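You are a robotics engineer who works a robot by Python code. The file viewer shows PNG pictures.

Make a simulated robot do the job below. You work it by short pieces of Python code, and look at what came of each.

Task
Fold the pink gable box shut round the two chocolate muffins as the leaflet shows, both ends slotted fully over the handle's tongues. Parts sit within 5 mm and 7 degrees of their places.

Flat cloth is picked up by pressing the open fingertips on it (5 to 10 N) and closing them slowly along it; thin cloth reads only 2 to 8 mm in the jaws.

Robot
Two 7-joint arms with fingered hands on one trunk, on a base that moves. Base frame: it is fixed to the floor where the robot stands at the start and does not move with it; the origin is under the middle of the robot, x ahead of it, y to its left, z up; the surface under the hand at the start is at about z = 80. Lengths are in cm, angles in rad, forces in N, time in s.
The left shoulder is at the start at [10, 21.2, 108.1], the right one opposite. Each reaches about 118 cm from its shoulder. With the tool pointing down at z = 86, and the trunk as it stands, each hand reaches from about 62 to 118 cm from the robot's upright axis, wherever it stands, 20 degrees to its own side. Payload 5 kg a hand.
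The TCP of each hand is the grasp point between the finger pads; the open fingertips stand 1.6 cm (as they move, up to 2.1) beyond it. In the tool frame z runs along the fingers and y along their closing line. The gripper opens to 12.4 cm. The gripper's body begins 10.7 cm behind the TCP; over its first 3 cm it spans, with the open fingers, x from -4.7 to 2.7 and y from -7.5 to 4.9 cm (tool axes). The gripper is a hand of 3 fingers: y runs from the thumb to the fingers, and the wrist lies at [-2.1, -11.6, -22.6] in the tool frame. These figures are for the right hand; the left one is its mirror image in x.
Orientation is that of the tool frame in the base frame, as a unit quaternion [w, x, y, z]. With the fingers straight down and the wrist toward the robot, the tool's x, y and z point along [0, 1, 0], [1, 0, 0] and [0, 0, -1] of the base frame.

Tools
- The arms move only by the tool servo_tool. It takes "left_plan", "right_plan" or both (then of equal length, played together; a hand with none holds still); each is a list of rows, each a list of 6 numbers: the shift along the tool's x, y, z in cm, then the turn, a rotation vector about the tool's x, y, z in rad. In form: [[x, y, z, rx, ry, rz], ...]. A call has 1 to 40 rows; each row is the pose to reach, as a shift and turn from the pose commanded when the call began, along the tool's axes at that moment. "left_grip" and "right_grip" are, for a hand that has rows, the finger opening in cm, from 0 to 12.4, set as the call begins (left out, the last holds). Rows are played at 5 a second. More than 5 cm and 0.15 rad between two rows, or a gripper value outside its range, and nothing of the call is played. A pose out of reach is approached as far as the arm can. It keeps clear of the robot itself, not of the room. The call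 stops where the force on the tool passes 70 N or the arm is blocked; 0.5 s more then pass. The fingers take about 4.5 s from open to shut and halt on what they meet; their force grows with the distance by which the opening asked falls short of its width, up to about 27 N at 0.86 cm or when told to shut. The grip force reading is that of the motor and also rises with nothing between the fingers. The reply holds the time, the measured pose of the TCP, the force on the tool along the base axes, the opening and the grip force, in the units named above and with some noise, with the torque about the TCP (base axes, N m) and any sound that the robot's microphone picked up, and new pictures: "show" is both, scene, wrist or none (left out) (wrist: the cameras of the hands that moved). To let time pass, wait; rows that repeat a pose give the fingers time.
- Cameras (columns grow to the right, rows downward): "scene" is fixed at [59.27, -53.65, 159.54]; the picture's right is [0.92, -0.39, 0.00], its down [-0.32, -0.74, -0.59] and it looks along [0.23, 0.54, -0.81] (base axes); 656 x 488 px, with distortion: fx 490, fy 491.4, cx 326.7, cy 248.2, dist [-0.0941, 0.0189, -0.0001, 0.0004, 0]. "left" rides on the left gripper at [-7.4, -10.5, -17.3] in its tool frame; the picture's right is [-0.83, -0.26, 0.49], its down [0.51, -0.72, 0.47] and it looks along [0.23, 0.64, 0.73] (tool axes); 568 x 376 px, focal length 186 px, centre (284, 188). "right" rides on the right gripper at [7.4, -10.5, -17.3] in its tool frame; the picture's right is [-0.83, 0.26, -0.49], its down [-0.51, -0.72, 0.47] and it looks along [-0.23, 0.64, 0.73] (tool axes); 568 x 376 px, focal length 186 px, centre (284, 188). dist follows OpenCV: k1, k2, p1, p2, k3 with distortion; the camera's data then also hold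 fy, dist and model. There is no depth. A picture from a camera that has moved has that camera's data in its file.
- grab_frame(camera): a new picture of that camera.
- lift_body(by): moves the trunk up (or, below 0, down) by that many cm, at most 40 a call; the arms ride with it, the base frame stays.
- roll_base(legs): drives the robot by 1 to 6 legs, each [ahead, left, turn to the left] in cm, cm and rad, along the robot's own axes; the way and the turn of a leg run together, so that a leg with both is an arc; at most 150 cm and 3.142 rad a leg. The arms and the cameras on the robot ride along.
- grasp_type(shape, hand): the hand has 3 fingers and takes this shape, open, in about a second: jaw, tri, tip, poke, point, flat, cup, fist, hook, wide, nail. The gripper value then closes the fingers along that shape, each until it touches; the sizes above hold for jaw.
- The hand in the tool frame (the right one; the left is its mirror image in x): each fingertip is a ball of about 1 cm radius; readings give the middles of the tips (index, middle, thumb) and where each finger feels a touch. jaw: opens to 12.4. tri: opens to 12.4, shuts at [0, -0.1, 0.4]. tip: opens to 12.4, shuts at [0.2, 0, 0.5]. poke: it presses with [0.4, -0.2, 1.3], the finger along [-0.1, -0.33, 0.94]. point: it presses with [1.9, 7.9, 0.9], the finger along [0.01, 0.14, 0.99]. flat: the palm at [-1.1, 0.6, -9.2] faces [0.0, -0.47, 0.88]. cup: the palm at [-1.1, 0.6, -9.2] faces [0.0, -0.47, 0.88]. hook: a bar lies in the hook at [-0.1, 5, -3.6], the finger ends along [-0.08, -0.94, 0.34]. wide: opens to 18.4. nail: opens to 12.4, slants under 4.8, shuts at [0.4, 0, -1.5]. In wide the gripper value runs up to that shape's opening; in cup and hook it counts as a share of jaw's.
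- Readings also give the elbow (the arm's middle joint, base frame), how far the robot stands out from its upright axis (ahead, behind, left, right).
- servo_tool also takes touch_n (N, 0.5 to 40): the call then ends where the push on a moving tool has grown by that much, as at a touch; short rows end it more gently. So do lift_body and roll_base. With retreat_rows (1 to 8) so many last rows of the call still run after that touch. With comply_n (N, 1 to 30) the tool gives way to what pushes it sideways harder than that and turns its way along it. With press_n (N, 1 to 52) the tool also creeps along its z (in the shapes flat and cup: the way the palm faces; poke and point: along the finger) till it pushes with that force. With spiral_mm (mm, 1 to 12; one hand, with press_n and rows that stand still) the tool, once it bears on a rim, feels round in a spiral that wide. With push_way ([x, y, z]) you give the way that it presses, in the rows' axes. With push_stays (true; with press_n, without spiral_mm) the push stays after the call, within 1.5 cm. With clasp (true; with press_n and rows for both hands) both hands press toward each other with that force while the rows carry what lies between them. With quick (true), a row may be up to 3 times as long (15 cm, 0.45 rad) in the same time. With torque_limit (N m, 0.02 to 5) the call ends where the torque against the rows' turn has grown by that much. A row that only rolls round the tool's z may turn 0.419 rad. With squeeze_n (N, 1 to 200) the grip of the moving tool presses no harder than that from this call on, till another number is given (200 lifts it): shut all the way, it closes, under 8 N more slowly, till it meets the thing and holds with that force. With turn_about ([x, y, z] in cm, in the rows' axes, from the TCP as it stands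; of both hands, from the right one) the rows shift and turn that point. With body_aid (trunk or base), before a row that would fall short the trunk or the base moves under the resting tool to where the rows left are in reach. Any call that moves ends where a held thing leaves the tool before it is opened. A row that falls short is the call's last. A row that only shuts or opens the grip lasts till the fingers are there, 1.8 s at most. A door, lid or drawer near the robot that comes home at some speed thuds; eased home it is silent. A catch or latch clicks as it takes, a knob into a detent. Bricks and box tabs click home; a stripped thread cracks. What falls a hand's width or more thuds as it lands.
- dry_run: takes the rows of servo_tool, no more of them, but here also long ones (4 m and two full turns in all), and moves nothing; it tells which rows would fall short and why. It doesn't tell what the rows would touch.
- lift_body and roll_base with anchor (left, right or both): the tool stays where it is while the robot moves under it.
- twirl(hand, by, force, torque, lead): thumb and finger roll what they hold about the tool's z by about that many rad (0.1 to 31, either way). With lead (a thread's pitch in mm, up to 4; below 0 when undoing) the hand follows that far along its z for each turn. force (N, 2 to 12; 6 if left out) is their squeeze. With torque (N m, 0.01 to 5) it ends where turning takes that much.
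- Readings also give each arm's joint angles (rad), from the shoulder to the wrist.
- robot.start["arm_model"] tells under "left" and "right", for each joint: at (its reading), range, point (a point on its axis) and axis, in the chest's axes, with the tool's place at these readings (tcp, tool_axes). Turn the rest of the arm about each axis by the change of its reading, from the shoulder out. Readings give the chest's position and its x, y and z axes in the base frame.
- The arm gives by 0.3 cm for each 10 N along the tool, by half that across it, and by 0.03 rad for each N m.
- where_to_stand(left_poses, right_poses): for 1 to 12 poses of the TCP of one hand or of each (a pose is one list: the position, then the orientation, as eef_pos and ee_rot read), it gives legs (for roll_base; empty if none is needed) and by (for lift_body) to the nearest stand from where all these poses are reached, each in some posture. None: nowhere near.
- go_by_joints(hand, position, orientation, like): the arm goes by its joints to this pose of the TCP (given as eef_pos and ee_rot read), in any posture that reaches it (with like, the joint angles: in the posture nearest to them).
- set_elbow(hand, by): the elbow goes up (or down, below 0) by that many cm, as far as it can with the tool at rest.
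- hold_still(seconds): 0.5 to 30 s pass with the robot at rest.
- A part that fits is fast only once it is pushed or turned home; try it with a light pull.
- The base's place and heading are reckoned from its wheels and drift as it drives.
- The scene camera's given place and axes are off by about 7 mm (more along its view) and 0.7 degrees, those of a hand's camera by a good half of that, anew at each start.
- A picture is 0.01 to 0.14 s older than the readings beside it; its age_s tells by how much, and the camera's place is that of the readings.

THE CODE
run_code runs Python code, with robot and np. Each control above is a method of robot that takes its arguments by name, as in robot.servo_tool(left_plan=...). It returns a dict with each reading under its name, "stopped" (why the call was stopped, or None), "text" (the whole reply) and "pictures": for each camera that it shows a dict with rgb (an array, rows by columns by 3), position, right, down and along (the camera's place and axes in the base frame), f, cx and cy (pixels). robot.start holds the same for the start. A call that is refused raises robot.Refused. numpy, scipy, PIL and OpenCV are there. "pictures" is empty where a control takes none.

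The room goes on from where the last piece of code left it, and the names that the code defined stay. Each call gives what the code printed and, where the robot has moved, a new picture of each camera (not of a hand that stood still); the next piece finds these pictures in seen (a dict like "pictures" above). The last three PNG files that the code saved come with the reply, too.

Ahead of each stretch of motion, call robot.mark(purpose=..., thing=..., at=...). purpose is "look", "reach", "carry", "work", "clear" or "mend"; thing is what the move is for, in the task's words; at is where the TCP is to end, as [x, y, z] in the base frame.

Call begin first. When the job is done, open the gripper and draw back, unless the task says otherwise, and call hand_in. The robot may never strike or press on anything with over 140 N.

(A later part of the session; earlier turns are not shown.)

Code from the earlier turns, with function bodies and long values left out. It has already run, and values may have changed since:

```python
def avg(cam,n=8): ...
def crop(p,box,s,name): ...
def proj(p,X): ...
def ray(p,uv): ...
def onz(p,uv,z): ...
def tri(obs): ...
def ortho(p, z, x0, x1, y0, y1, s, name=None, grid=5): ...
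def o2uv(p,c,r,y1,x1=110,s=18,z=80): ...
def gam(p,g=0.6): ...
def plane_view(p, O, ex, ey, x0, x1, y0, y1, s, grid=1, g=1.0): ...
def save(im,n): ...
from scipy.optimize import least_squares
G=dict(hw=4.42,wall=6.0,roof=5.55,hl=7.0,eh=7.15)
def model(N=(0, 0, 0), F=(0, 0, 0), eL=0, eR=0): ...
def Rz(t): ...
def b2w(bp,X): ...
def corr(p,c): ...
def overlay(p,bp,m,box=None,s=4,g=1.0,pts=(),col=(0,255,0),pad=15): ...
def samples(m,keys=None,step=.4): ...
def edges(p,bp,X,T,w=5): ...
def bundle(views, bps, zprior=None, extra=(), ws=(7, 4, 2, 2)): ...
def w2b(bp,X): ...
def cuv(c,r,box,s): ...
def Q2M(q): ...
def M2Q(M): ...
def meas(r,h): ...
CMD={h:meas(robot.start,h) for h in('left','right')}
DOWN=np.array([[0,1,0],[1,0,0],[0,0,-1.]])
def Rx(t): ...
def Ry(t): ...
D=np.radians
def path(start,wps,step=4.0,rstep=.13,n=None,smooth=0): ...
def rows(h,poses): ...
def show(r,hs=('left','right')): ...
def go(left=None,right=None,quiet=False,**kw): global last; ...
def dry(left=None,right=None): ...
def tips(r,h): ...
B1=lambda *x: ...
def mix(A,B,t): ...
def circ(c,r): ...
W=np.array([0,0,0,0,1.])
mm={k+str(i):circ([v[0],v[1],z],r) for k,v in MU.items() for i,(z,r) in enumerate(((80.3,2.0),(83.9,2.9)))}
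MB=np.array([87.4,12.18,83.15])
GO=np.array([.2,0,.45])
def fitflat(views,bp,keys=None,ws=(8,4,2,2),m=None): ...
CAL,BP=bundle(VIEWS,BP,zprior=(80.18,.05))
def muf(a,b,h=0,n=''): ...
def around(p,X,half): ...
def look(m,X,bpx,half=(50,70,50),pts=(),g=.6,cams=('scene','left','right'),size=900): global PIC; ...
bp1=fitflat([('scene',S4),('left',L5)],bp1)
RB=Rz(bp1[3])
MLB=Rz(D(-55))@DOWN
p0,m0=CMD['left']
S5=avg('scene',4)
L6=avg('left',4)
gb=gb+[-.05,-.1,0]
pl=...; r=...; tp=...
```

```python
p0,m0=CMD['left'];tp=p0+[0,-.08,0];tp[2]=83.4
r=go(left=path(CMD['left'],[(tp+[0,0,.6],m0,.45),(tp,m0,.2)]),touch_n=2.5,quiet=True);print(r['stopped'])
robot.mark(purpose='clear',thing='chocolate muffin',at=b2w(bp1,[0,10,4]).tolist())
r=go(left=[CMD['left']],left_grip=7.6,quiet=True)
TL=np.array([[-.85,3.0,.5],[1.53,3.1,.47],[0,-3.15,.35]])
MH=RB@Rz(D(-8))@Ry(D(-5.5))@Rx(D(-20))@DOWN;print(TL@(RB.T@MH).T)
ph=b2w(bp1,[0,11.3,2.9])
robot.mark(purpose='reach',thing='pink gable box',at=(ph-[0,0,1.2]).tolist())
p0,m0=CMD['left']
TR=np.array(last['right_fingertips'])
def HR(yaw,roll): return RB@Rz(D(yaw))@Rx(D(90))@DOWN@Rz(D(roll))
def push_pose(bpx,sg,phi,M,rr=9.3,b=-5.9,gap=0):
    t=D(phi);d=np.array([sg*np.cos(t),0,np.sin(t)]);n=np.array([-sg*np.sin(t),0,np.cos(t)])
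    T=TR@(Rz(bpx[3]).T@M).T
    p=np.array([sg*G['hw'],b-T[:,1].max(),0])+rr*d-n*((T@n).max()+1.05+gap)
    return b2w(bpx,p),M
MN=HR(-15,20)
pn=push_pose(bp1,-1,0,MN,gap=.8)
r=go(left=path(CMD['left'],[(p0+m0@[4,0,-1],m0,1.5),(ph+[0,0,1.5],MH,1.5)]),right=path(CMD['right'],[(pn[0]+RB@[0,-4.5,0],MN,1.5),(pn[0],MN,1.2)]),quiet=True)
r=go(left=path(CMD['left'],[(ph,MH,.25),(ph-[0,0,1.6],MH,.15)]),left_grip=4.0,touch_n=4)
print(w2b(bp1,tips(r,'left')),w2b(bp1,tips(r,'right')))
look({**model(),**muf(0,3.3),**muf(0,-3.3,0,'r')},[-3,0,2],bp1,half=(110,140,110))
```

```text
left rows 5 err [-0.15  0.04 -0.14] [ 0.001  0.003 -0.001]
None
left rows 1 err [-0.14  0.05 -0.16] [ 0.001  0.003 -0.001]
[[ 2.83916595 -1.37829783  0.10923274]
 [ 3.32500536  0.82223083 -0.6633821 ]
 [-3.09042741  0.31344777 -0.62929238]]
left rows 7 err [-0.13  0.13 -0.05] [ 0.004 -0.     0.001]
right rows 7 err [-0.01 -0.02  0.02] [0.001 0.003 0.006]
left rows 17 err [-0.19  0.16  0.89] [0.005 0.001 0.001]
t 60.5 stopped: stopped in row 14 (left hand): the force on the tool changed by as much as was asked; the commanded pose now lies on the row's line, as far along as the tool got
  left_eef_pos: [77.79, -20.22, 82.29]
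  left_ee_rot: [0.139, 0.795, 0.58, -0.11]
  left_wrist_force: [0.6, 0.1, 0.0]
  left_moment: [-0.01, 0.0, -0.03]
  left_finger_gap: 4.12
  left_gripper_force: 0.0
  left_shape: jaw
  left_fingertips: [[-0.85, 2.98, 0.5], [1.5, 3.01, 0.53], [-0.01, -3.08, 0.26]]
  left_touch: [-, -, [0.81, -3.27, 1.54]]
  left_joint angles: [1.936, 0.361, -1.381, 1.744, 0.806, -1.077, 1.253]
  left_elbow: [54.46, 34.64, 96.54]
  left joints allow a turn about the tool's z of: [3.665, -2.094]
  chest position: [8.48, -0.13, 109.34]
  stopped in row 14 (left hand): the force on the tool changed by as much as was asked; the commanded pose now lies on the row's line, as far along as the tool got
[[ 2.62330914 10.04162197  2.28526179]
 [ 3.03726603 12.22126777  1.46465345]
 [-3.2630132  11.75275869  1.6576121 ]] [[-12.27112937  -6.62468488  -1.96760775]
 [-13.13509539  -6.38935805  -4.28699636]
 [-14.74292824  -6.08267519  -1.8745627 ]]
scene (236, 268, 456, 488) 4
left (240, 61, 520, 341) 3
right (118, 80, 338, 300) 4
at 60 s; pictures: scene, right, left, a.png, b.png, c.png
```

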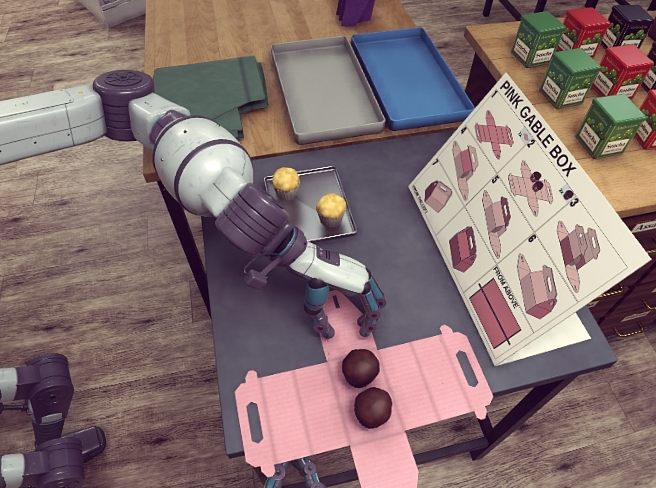

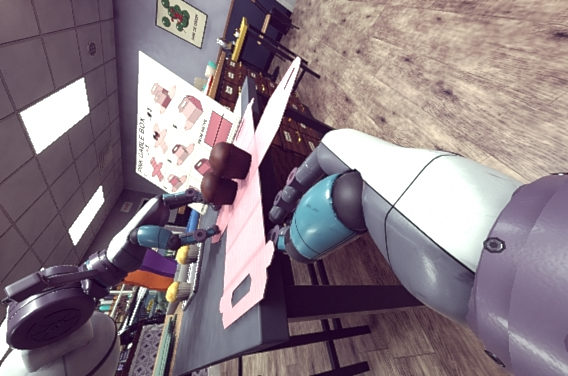

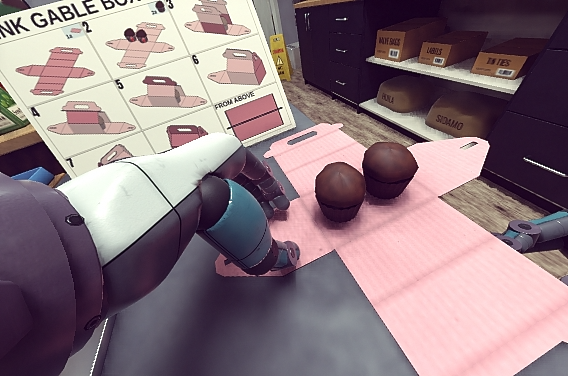

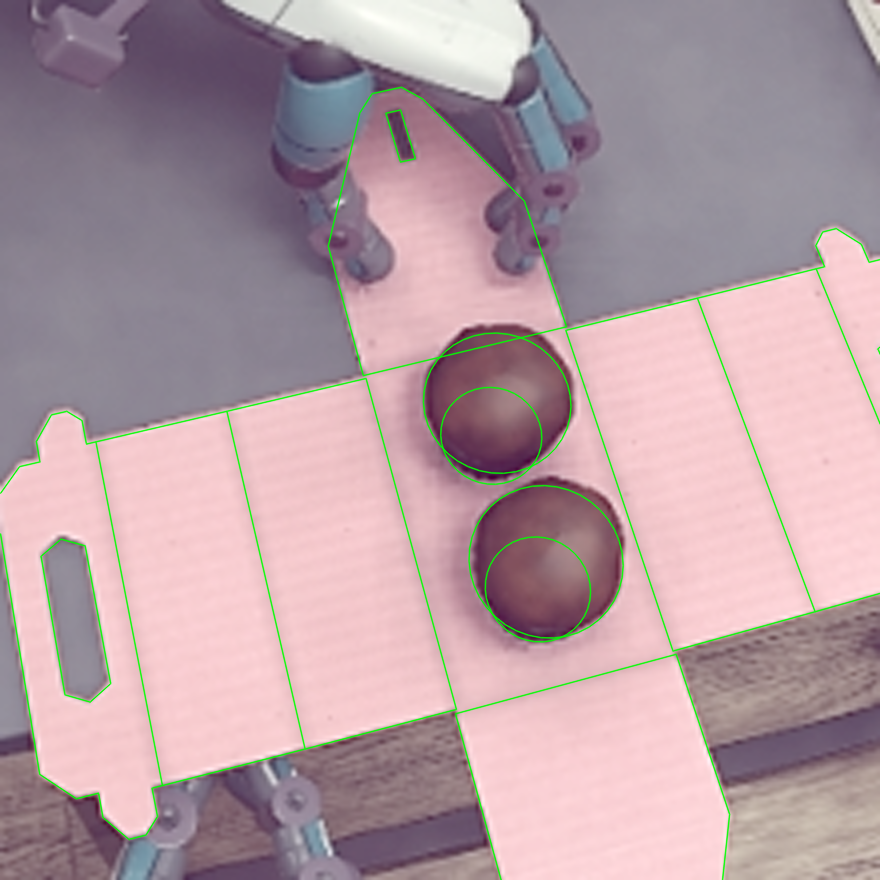

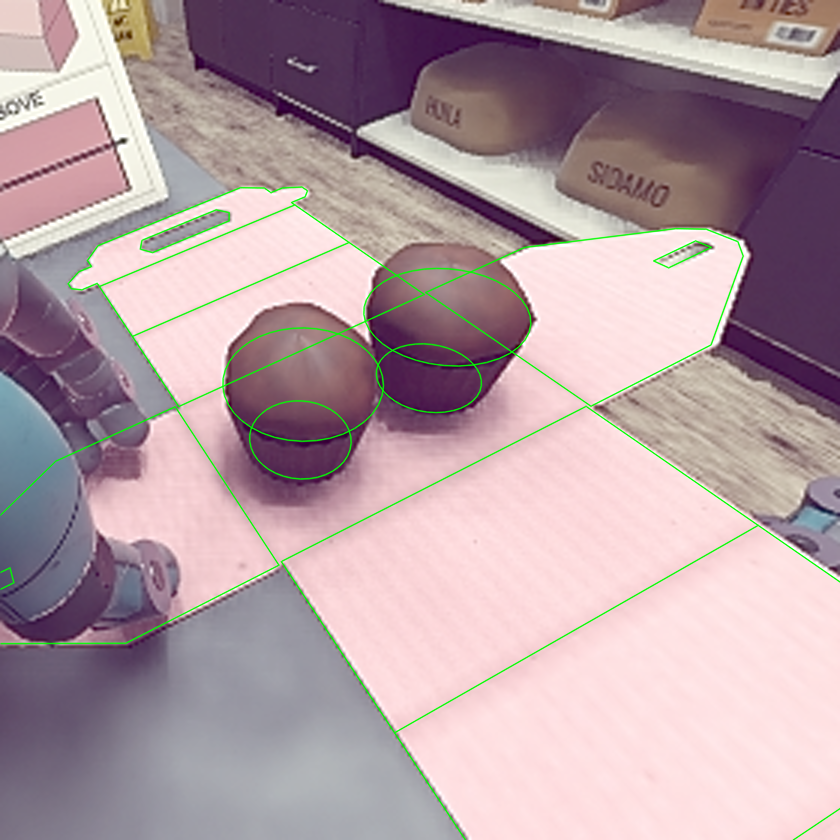

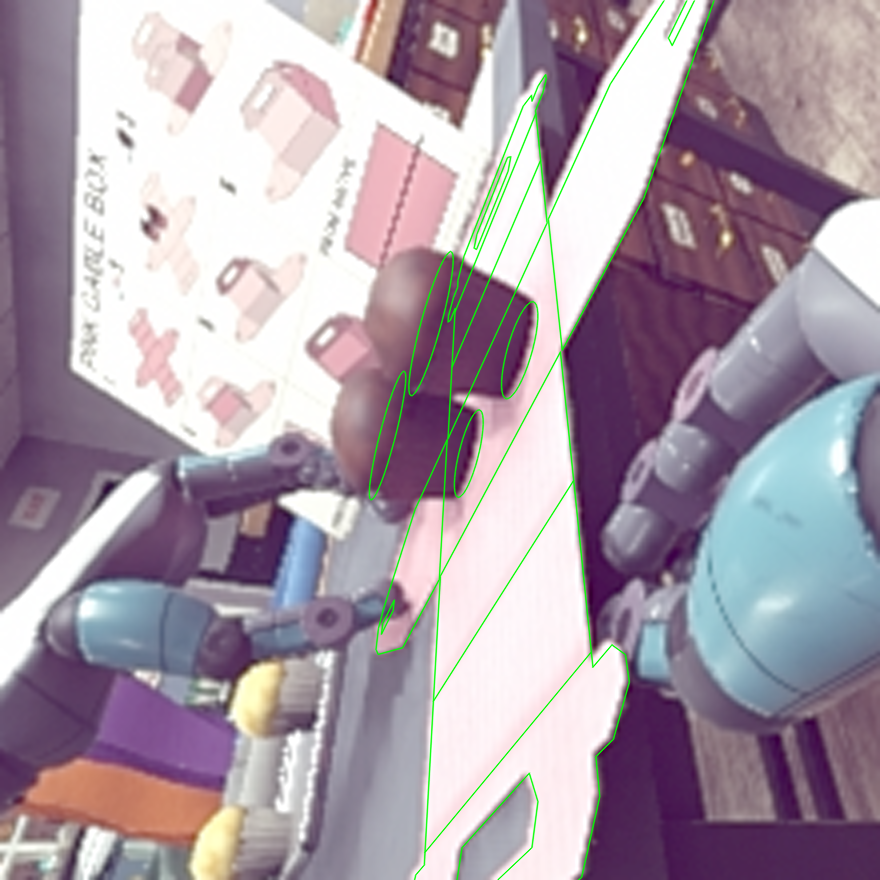

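```python
SF={c:PIC[c] for c in PIC}
robot.mark(purpose='work',thing='pink gable box',at=push_pose(bp1,-1,105,MN,b=-5.0)[0].tolist())
r=go(left=[CMD['left']]*4,press_n=5,push_way=(CMD['left'][1].T@[0,0,-1]).tolist(),push_stays=True)
pr=[push_pose(bp1,-1,f,MN,rr=9.0,b=np.interp(f,[0,22,45],[-5.9,-5.9,-5.0])) for f in [0,3,7,12,18,24,31,38,45,52,59,66,72]]
r=go(right=pr)
look({**model(N=(72,72,72))},[-3,0,5],bp1,half=(110,140,130))
```

```text
left rows 4 err [ 0.19 -0.09 -0.09] [ 0.    -0.    -0.003]
t 61.8 stopped: None
  left_eef_pos: [77.98, -20.31, 82.2]
  left_ee_rot: [0.139, 0.796, 0.579, -0.11]
  left_wrist_force: [-0.4, 1.1, 5.4]
  left_mean force: [0.02, 0.37, 3.96]
  left_still pressing with: 5
  left_moment: [0.06, 0.14, 0.01]
  left_finger_gap: 3.98
  left_gripper_force: 0.0
  left_shape: jaw
  left_fingertips: [[-0.85, 2.98, 0.5], [1.5, 3.01, 0.53], [-0.03, -3.17, 0.43]]
  left_touch: [-, -, [0.74, -3.41, 1.58]]
  left_joint angles: [1.936, 0.361, -1.379, 1.74, 0.812, -1.077, 1.248]
  left_elbow: [54.46, 34.64, 96.54]
  left joints allow a turn about the tool's z of: [3.665, -2.094]
  chest position: [8.33, -0.01, 109.37]
right rows 13 err [-0.33 -0.08 -0.06] [-0.001  0.003  0.007]
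t 64.8 stopped: None
  right_eef_pos: [65.62, -35.63, 87.78]
  right_ee_rot: [-0.485, 0.651, 0.279, 0.514]
  right_wrist_force: [-0.1, -0.2, 0.1]
  right_moment: [-0.03, -0.02, 0.02]
  right_finger_gap: 0.59
  right_gripper_force: 0.1
  right_shape: jaw
  right_fingertips: [[0.84, 1.3, 0.54], [-1.66, 1.12, 0.48], [0.04, -1.43, 0.23]]
  right_touch: [-, -, [0.35, -1.81, 1.56]]
  right_joint angles: [0.44, 0.648, 0.426, 2.135, -1.696, 0.853, -1.874]
  right_elbow: [6.04, -51.51, 71.28]
  right joints allow a turn about the tool's z of: [6.283, -0.698]
  chest position: [8.35, -0.02, 109.4]
scene (237, 268, 457, 488) 4
left (246, 44, 526, 324) 3
right (142, 83, 402, 343) 3
at 65 s; pictures: scene, right, a.png, b.png, c.png
```

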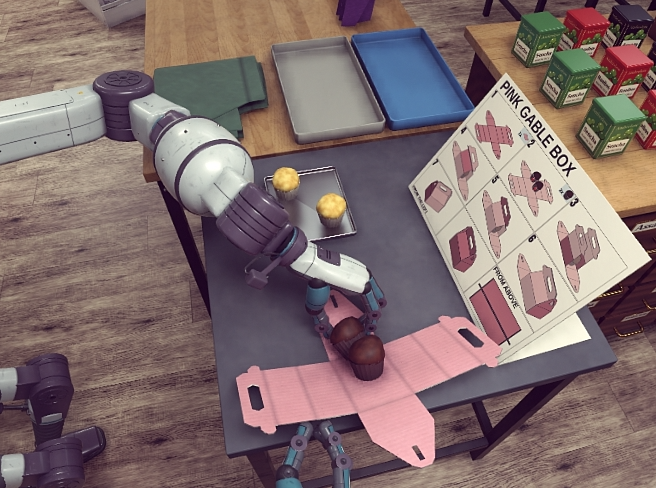

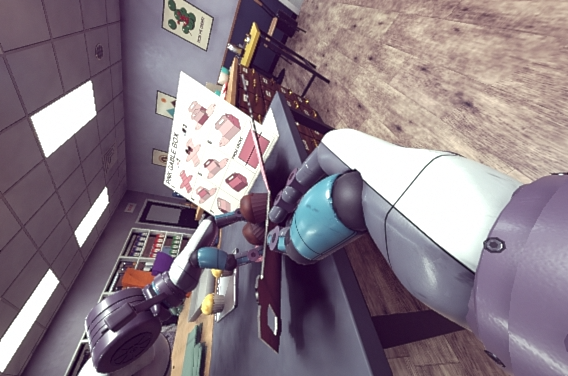

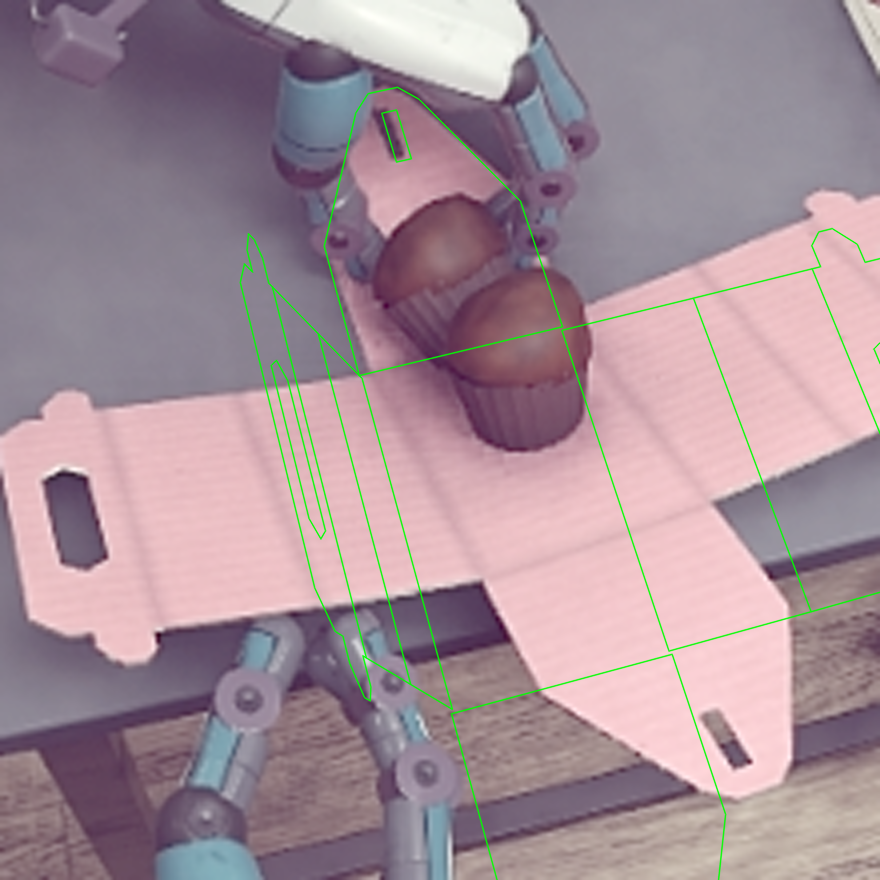

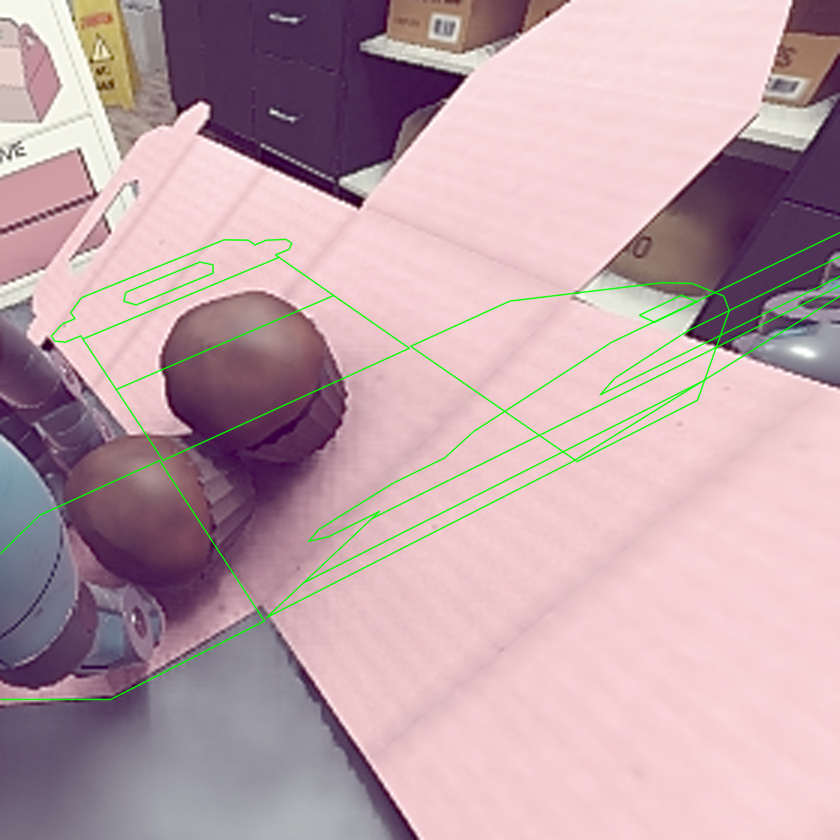

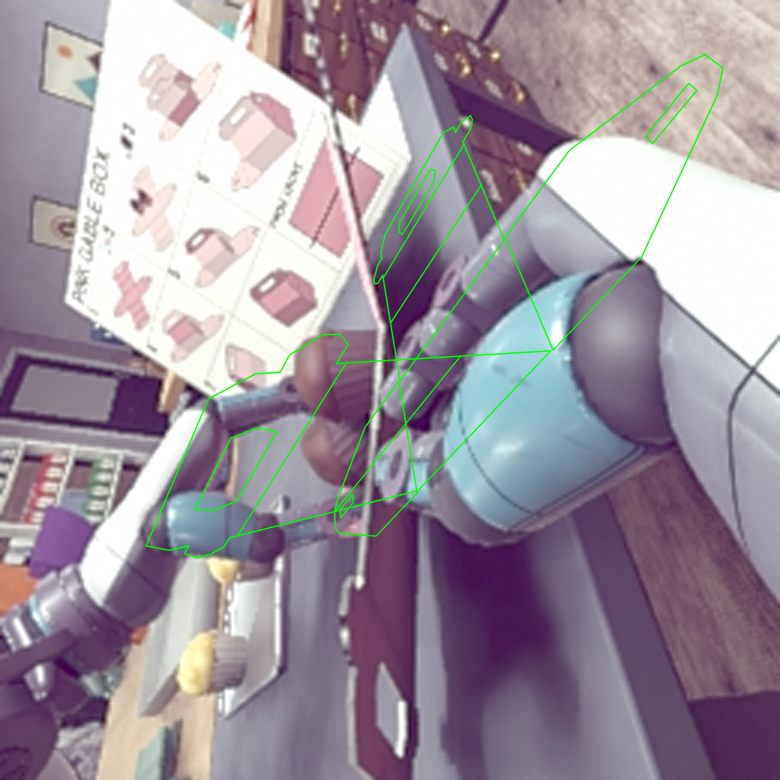

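```python
PT={c:PIC[c] for c in PIC}
robot.mark(purpose='mend',thing='pink gable box',at=pn[0].tolist())
pr=[push_pose(bp1,-1,f,MN,rr=9.0,b=np.interp(f,[0,22,45],[-6.0,-5.9,-5.0])) for f in np.arange(69,-4,-3.5)]
r=go(right=pr)
print(r['left_wrist_force'],r.get('left_touch'))
look({**model(),**muf(0,3.3),**muf(0,-3.3,0,'r')},[-3,0,2],bp1,half=(110,140,110))
```

```text
right rows 21 err [-0.16 -0.22  0.06] [0.001 0.002 0.005]
t 69.4 stopped: None
  right_eef_pos: [61.93, -36.17, 78.51]
  right_ee_rot: [-0.485, 0.65, 0.278, 0.515]
  right_wrist_force: [-0.2, 1.1, 1.1]
  right_moment: [0.01, 0.0, -0.02]
  right_finger_gap: 0.6
  right_gripper_force: 0.0
  right_shape: jaw
  right_fingertips: [[0.88, 1.19, 0.53], [-1.66, 1.12, 0.48], [0.02, -1.39, 0.36]]
  right_joint angles: [0.305, 0.527, 0.443, 2.086, -1.599, 0.817, -2.143]
  right_elbow: [0.08, -46.48, 68.67]
  right joints allow a turn about the tool's z of: [6.283, -0.524]
  chest position: [8.33, -0.01, 109.39]
[0.1, 0.8, 5.1] [None, [2.1, 2.39, 1.49], [0.63, -3.07, 1.38]]
scene (236, 268, 456, 488) 4
left (240, 61, 520, 341) 3
right (121, 82, 341, 302) 4
at 69 s; pictures: scene, right, a.png, b.png, c.png
```

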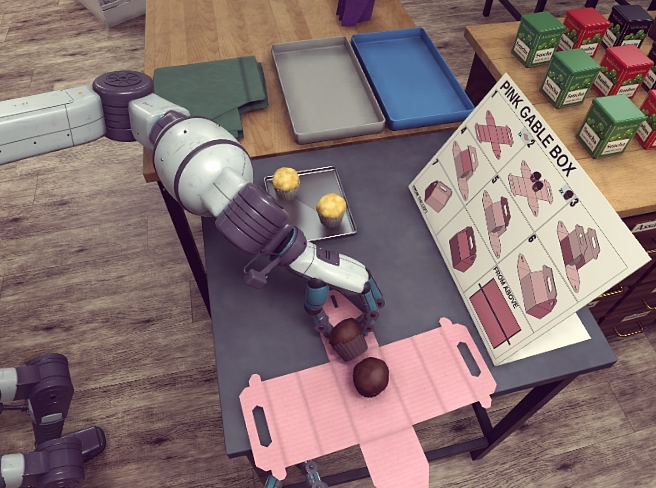

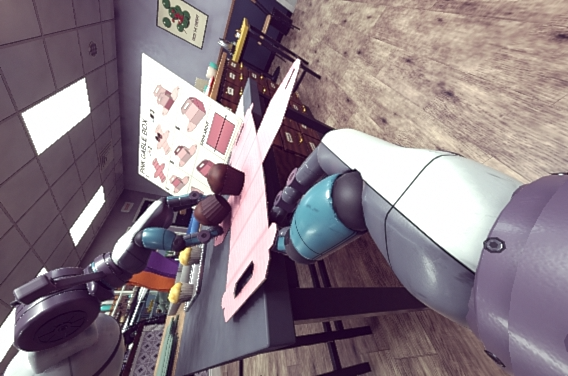

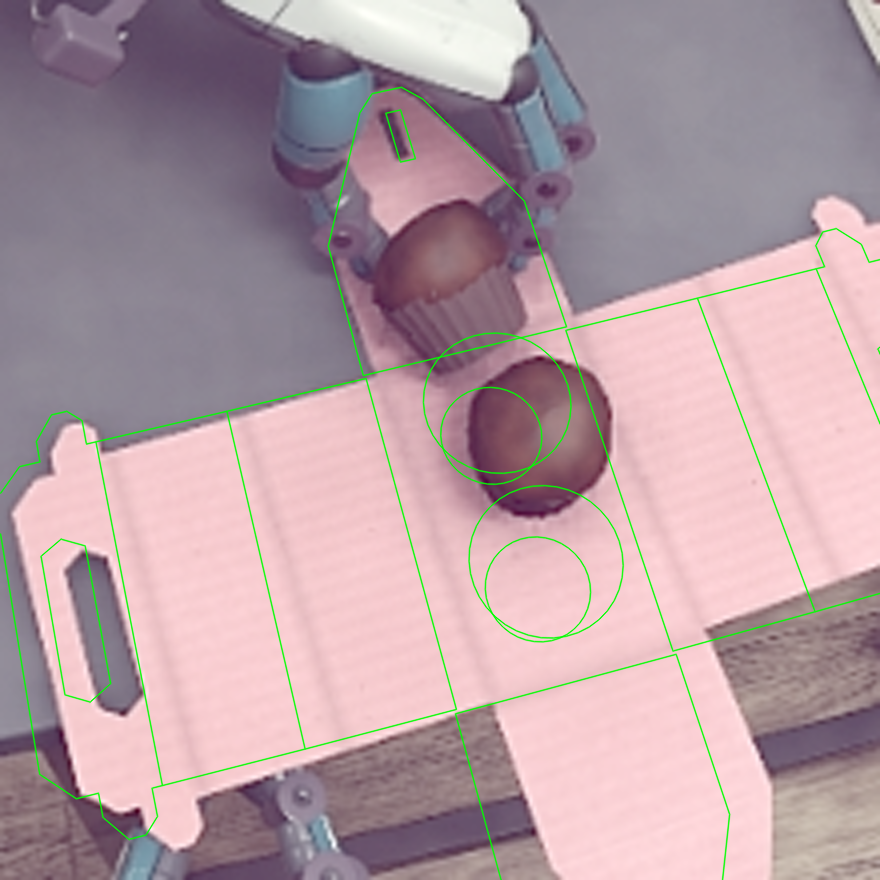

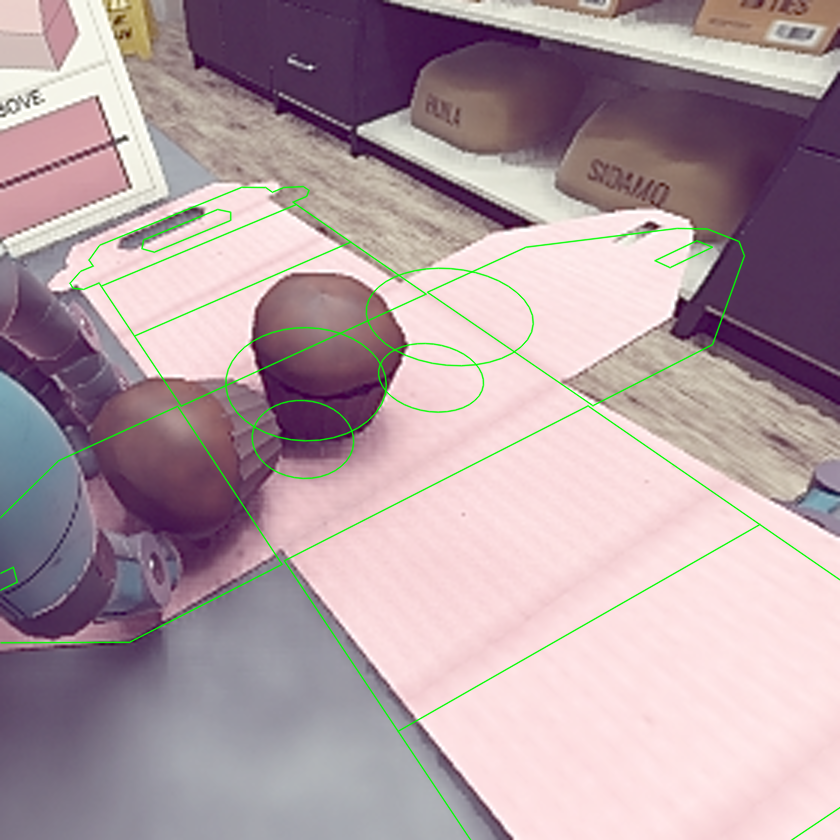

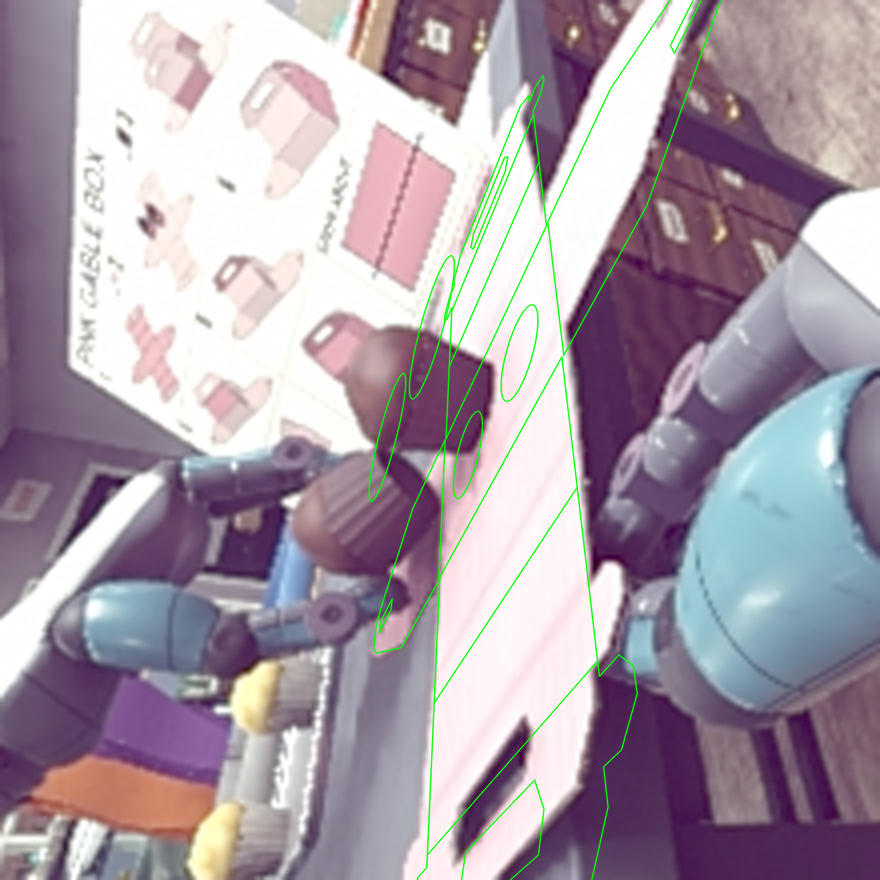

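```python
def tilt(m,t):
    R=Rx(D(-t));c=np.array([0,G['eh'],0]);return {k:(v if k[0]=='L' else (v-c)@R.T+c) for k,v in m.items()}
def fitgen(views,f,x0,keys=None,ws=(8,5,3,2),prior=None):
    # f(x)->(bp,model)
    ps=[corr(p,CAL[c]) for c,p in views];x=np.array(x0,float)
    _,_,K=samples(f(x)[1],keys)
    def pts(x):
        b,m=f(x);X=np.array([m[k][i]*(1-t)+m[k][i+1]*t for k,i,t in K]);T=np.array([m[k][i+1]-m[k][i] for k,i,t in K]);return b,X,T/np.linalg.norm(T,axis=1)[:,None]
    for w in ws:
        b,X,T=pts(x);ob=[edges(p,b,X,T,w) for p in ps]
        def res(x):
            b,X,T=pts(x);return np.concatenate([((proj(p,b2w(b,X[i]))-E)*n).sum(1) for p,(i,E,n) in zip(ps,ob)]+[(x-x0)*(.02 if prior is None else 1/np.array(prior))])
        o=least_squares(res,x,loss='cauchy',f_scale=.25*w,x_scale='jac',max_nfev=25);x=o.x
    print([len(o_[0]) for o_ in ob],np.median(np.abs(o.fun)).round(2),x.round(2));return x
def f1(x): return np.array([x[0],x[1],bp1[2],D(x[2]),bp1[4]]),tilt(model(N=x[4:7],F=x[7:10],eR=x[10]),x[3])
xn=fitgen([('scene',PIC['scene']),('left',PIC['left'])],f1,[76.9,-31.35,-5.6,0,0,0,0,0,0,0,0])
xt=fitgen([('scene',PT['scene']),('left',PT['left'])],f1,[76.9,-31.35,-5.6,28,17,21,21,-3,-3,-3,-1],ws=(14,10,6,4,2))
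save(overlay(corr(PT['scene'],CAL['scene']),*f1(xt)),'a.png')
bp2=f1(xn)[0]
PROF=[(0,2.1),(3.2,2.65),(3.8,2.9),(4.8,2.3),(5.6,1.0)]
def muf3(c,az,tl,n=''):
    R=Rz(D(az))@Rx(D(-tl));return {n+'m%d'%i:circ([0,0,h-3],r)@R.T+np.array(c) for i,(h,r) in enumerate(PROF)}
Sx,Lx,Rx_=[corr(PIC[c],CAL[c]) for c in('scene','left','right')]
X,e=tri([(Sx,cuv(442,262,(236,268),4)),(Lx,cuv(168,455,(240,61),3)),(Rx_,cuv(345,520,(121,82),4))]);print('dome2',w2b(bp2,X),e)
X,e=tri([(Sx,cuv(540,428,(236,268),4)),(Lx,cuv(327,335,(240,61),3)),(Rx_,cuv(392,385,(121,82),4))]);print('dome1',w2b(bp2,X),e)
print(w2b(bp2,tips(last,'left')))
```

```text
[269, 233] 0.18 [ 77.21 -31.43  -4.95   0.15   4.12   3.91   9.98   1.93   0.72   1.62   0.57]
[183, 78] 0.16 [  77.31  -31.41   -4.55   34.09   12.9    11.72   12.77    4.62    5.      3.07 1602.55]
box (220, 273, 516, 449) 3
dome2 [-0.86146287  9.27701489  4.04387455] [array([0.2, 0.9]), array([-0.9, -1.8]), array([0.1, 1.2])]
dome1 [0.38316492 1.26396345 4.10858172] [array([0.2, 1.2]), array([-1. , -0.2]), array([-0.4,  0.5])]
[[ 2.20297596  9.77574923  2.1462261 ]
 [ 2.68738403 11.90810991  1.41524271]
 [-3.07510647 11.69738996  1.64245842]]
at 69 s; pictures: a.png
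```

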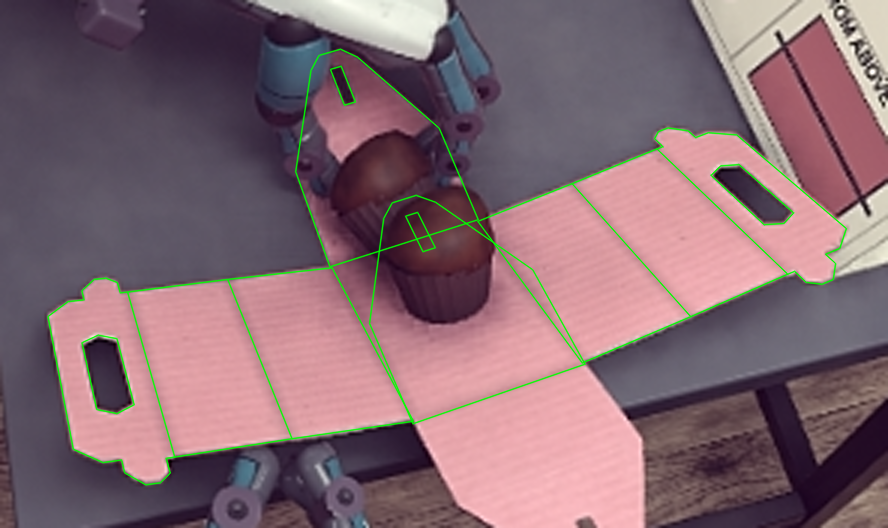

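```python
def mufat(dome,az,tl,n=''):
    R=Rz(D(az))@Rx(D(-tl));return muf3(np.array(dome)-R@[0,0,1.1],az,tl,n)
m={**mufat([-.86,9.28,4.04],0,55),**mufat([.38,1.26,4.1],0,0,'r')}
print(m['m0'].min(0),m['m0'].mean(0))
look(m,[0,6,3],bp2,half=(45,75,55),pts=[(x,1) for x in tips(last,'left')],g=.5)
```

```text
[-2.95319035  4.71794296 -0.03048758] [-0.8075      5.92147662  1.68833661]
scene (312, 307, 402, 397) 10
left (241, 122, 391, 272) 6
right (162, 144, 272, 254) 8
at 69 s; pictures: a.png, b.png, c.png
```

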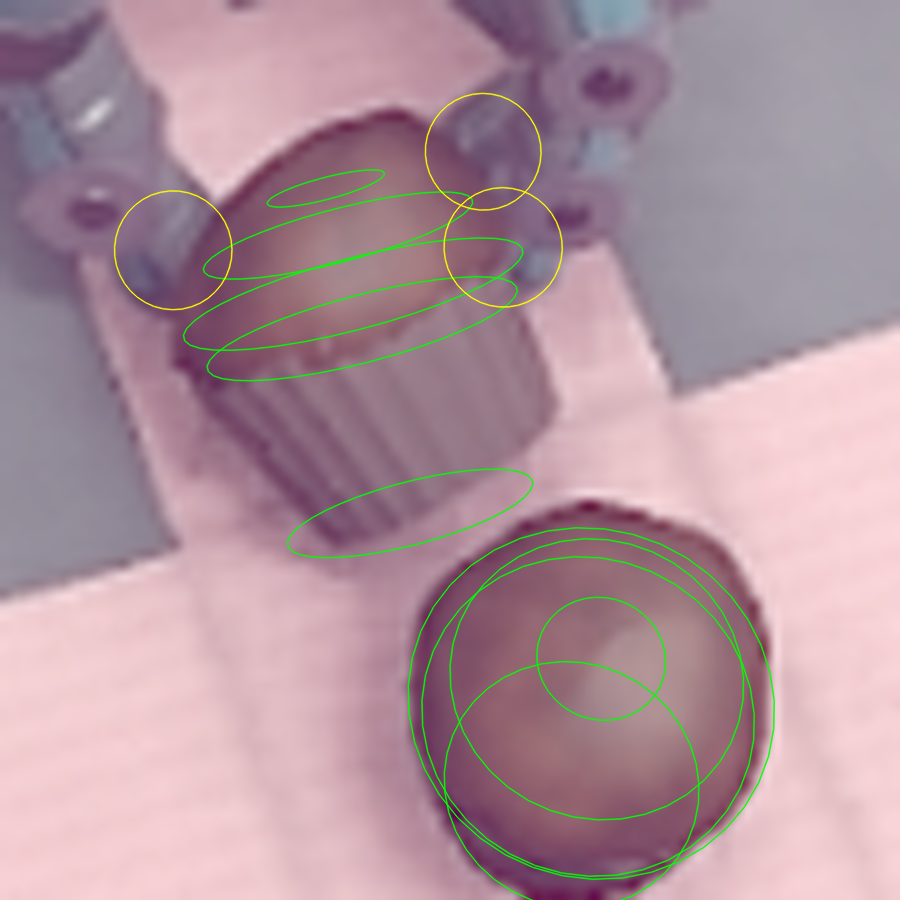

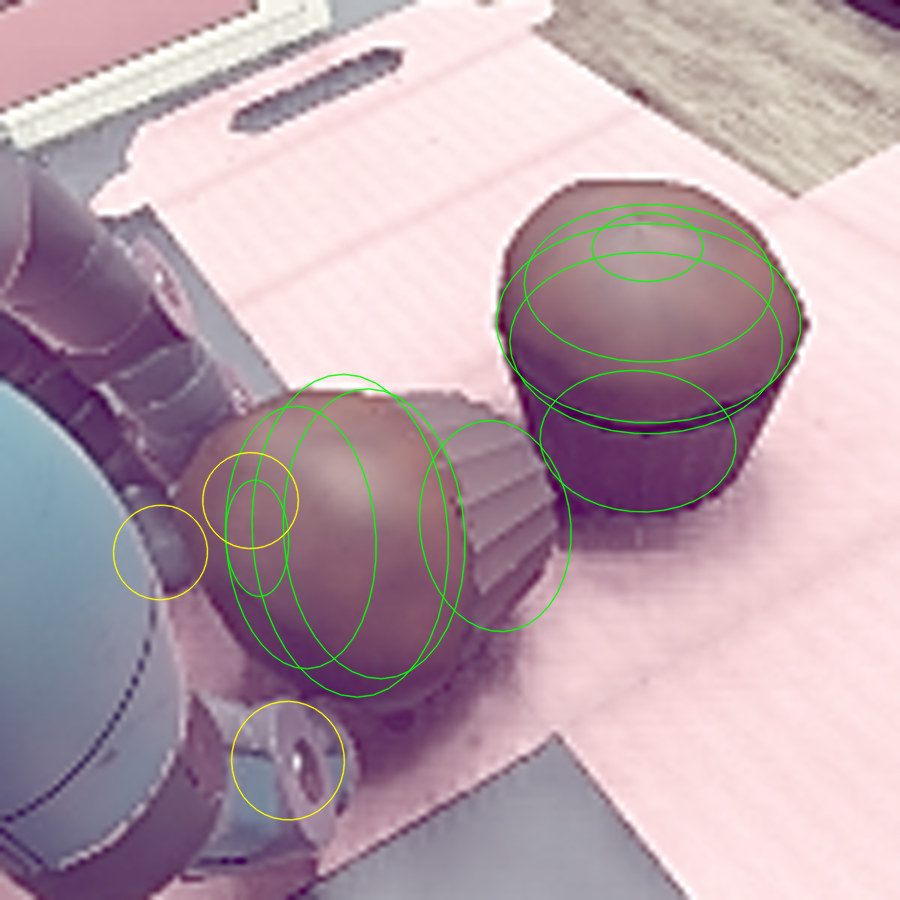

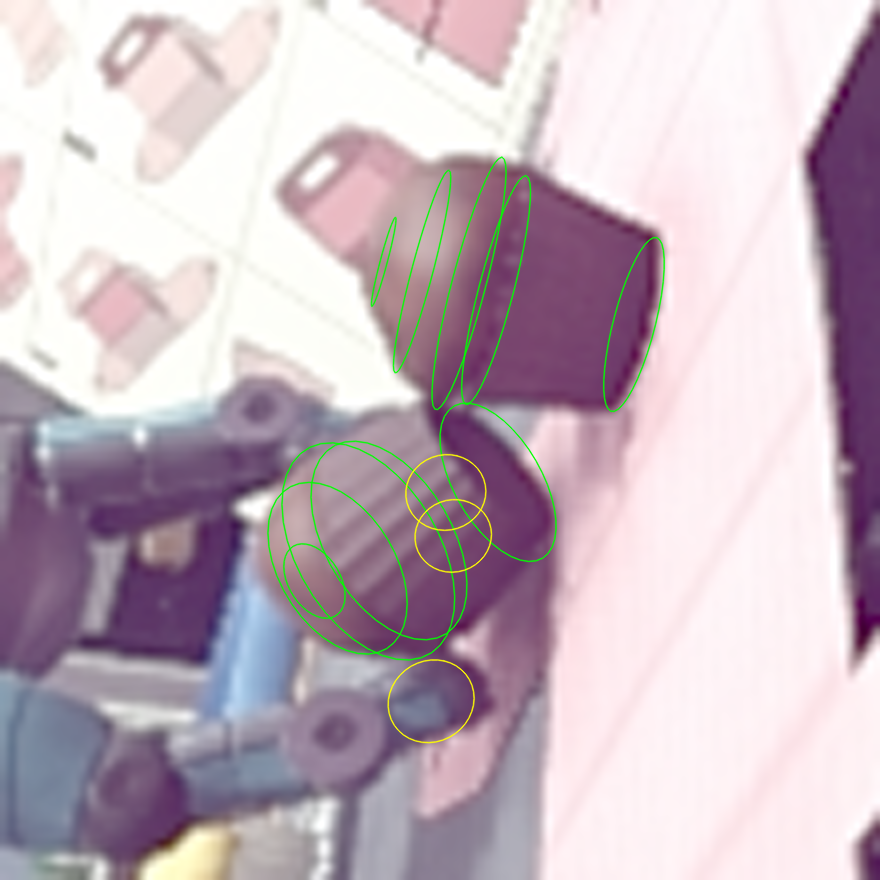

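```python
RB=Rz(bp2[3]);MG=RB@Rx(D(20))@DOWN
g1=b2w(bp2,[.38,1.28,3.0])-MG@[-.3,0,.45]
robot.mark(purpose='mend',thing='chocolate muffin',at=g1.tolist())
p0,m0=CMD['right']
pr=path(CMD['right'],[(p0+RB@[0,-6,0],m0,2),(p0+RB@[0,-7,6],mix(m0,MG,.2),3),(g1+RB@[-3,-7,6],MG,3),(g1+RB@[0,-3,3],MG,2),(g1,MG,1)],smooth=1)
d=dry(right=pr)
if 'every row' in d['text']:
    r=go(right=pr,right_grip=7.6)
    look(m,[0,4,3],bp2,half=(55,95,75),pts=[(x,1) for x in tips(last,'right')],g=.5)
```

```text
every row is in reach
right fingertips at the last pose, as now bent (base frame): [[78.9, -29.3, 83.3], [78.7, -31.6, 82.5], [76.2, -29.9, 83.2]]
right rows 21 err [-0.07  0.01 -0.04] [0.005 0.004 0.008]
t 74.0 stopped: None
  right_eef_pos: [77.64, -30.06, 83.58]
  right_ee_rot: [-0.121, 0.723, 0.668, 0.128]
  right_wrist_force: [0.3, 0.5, 0.7]
  right_moment: [0.0, 0.02, -0.02]
  right_finger_gap: 7.42
  right_gripper_force: 0.1
  right_shape: jaw
  right_fingertips: [[0.82, 4.7, 0.55], [-1.55, 4.7, 0.5], [-0.01, -4.87, 0.46]]
  right_joint angles: [1.267, 0.944, -0.421, 1.932, -2.128, 1.304, -2.36]
  right_elbow: [30.1, -59.14, 86.57]
  right joints allow a turn about the tool's z of: [5.585, -0.524]
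  chest position: [8.34, -0.0, 109.39]
scene (306, 308, 416, 418) 8
left (235, 95, 425, 285) 4
right (183, 149, 333, 299) 6
at 74 s; pictures: scene, right, left, a.png, b.png, c.png
```

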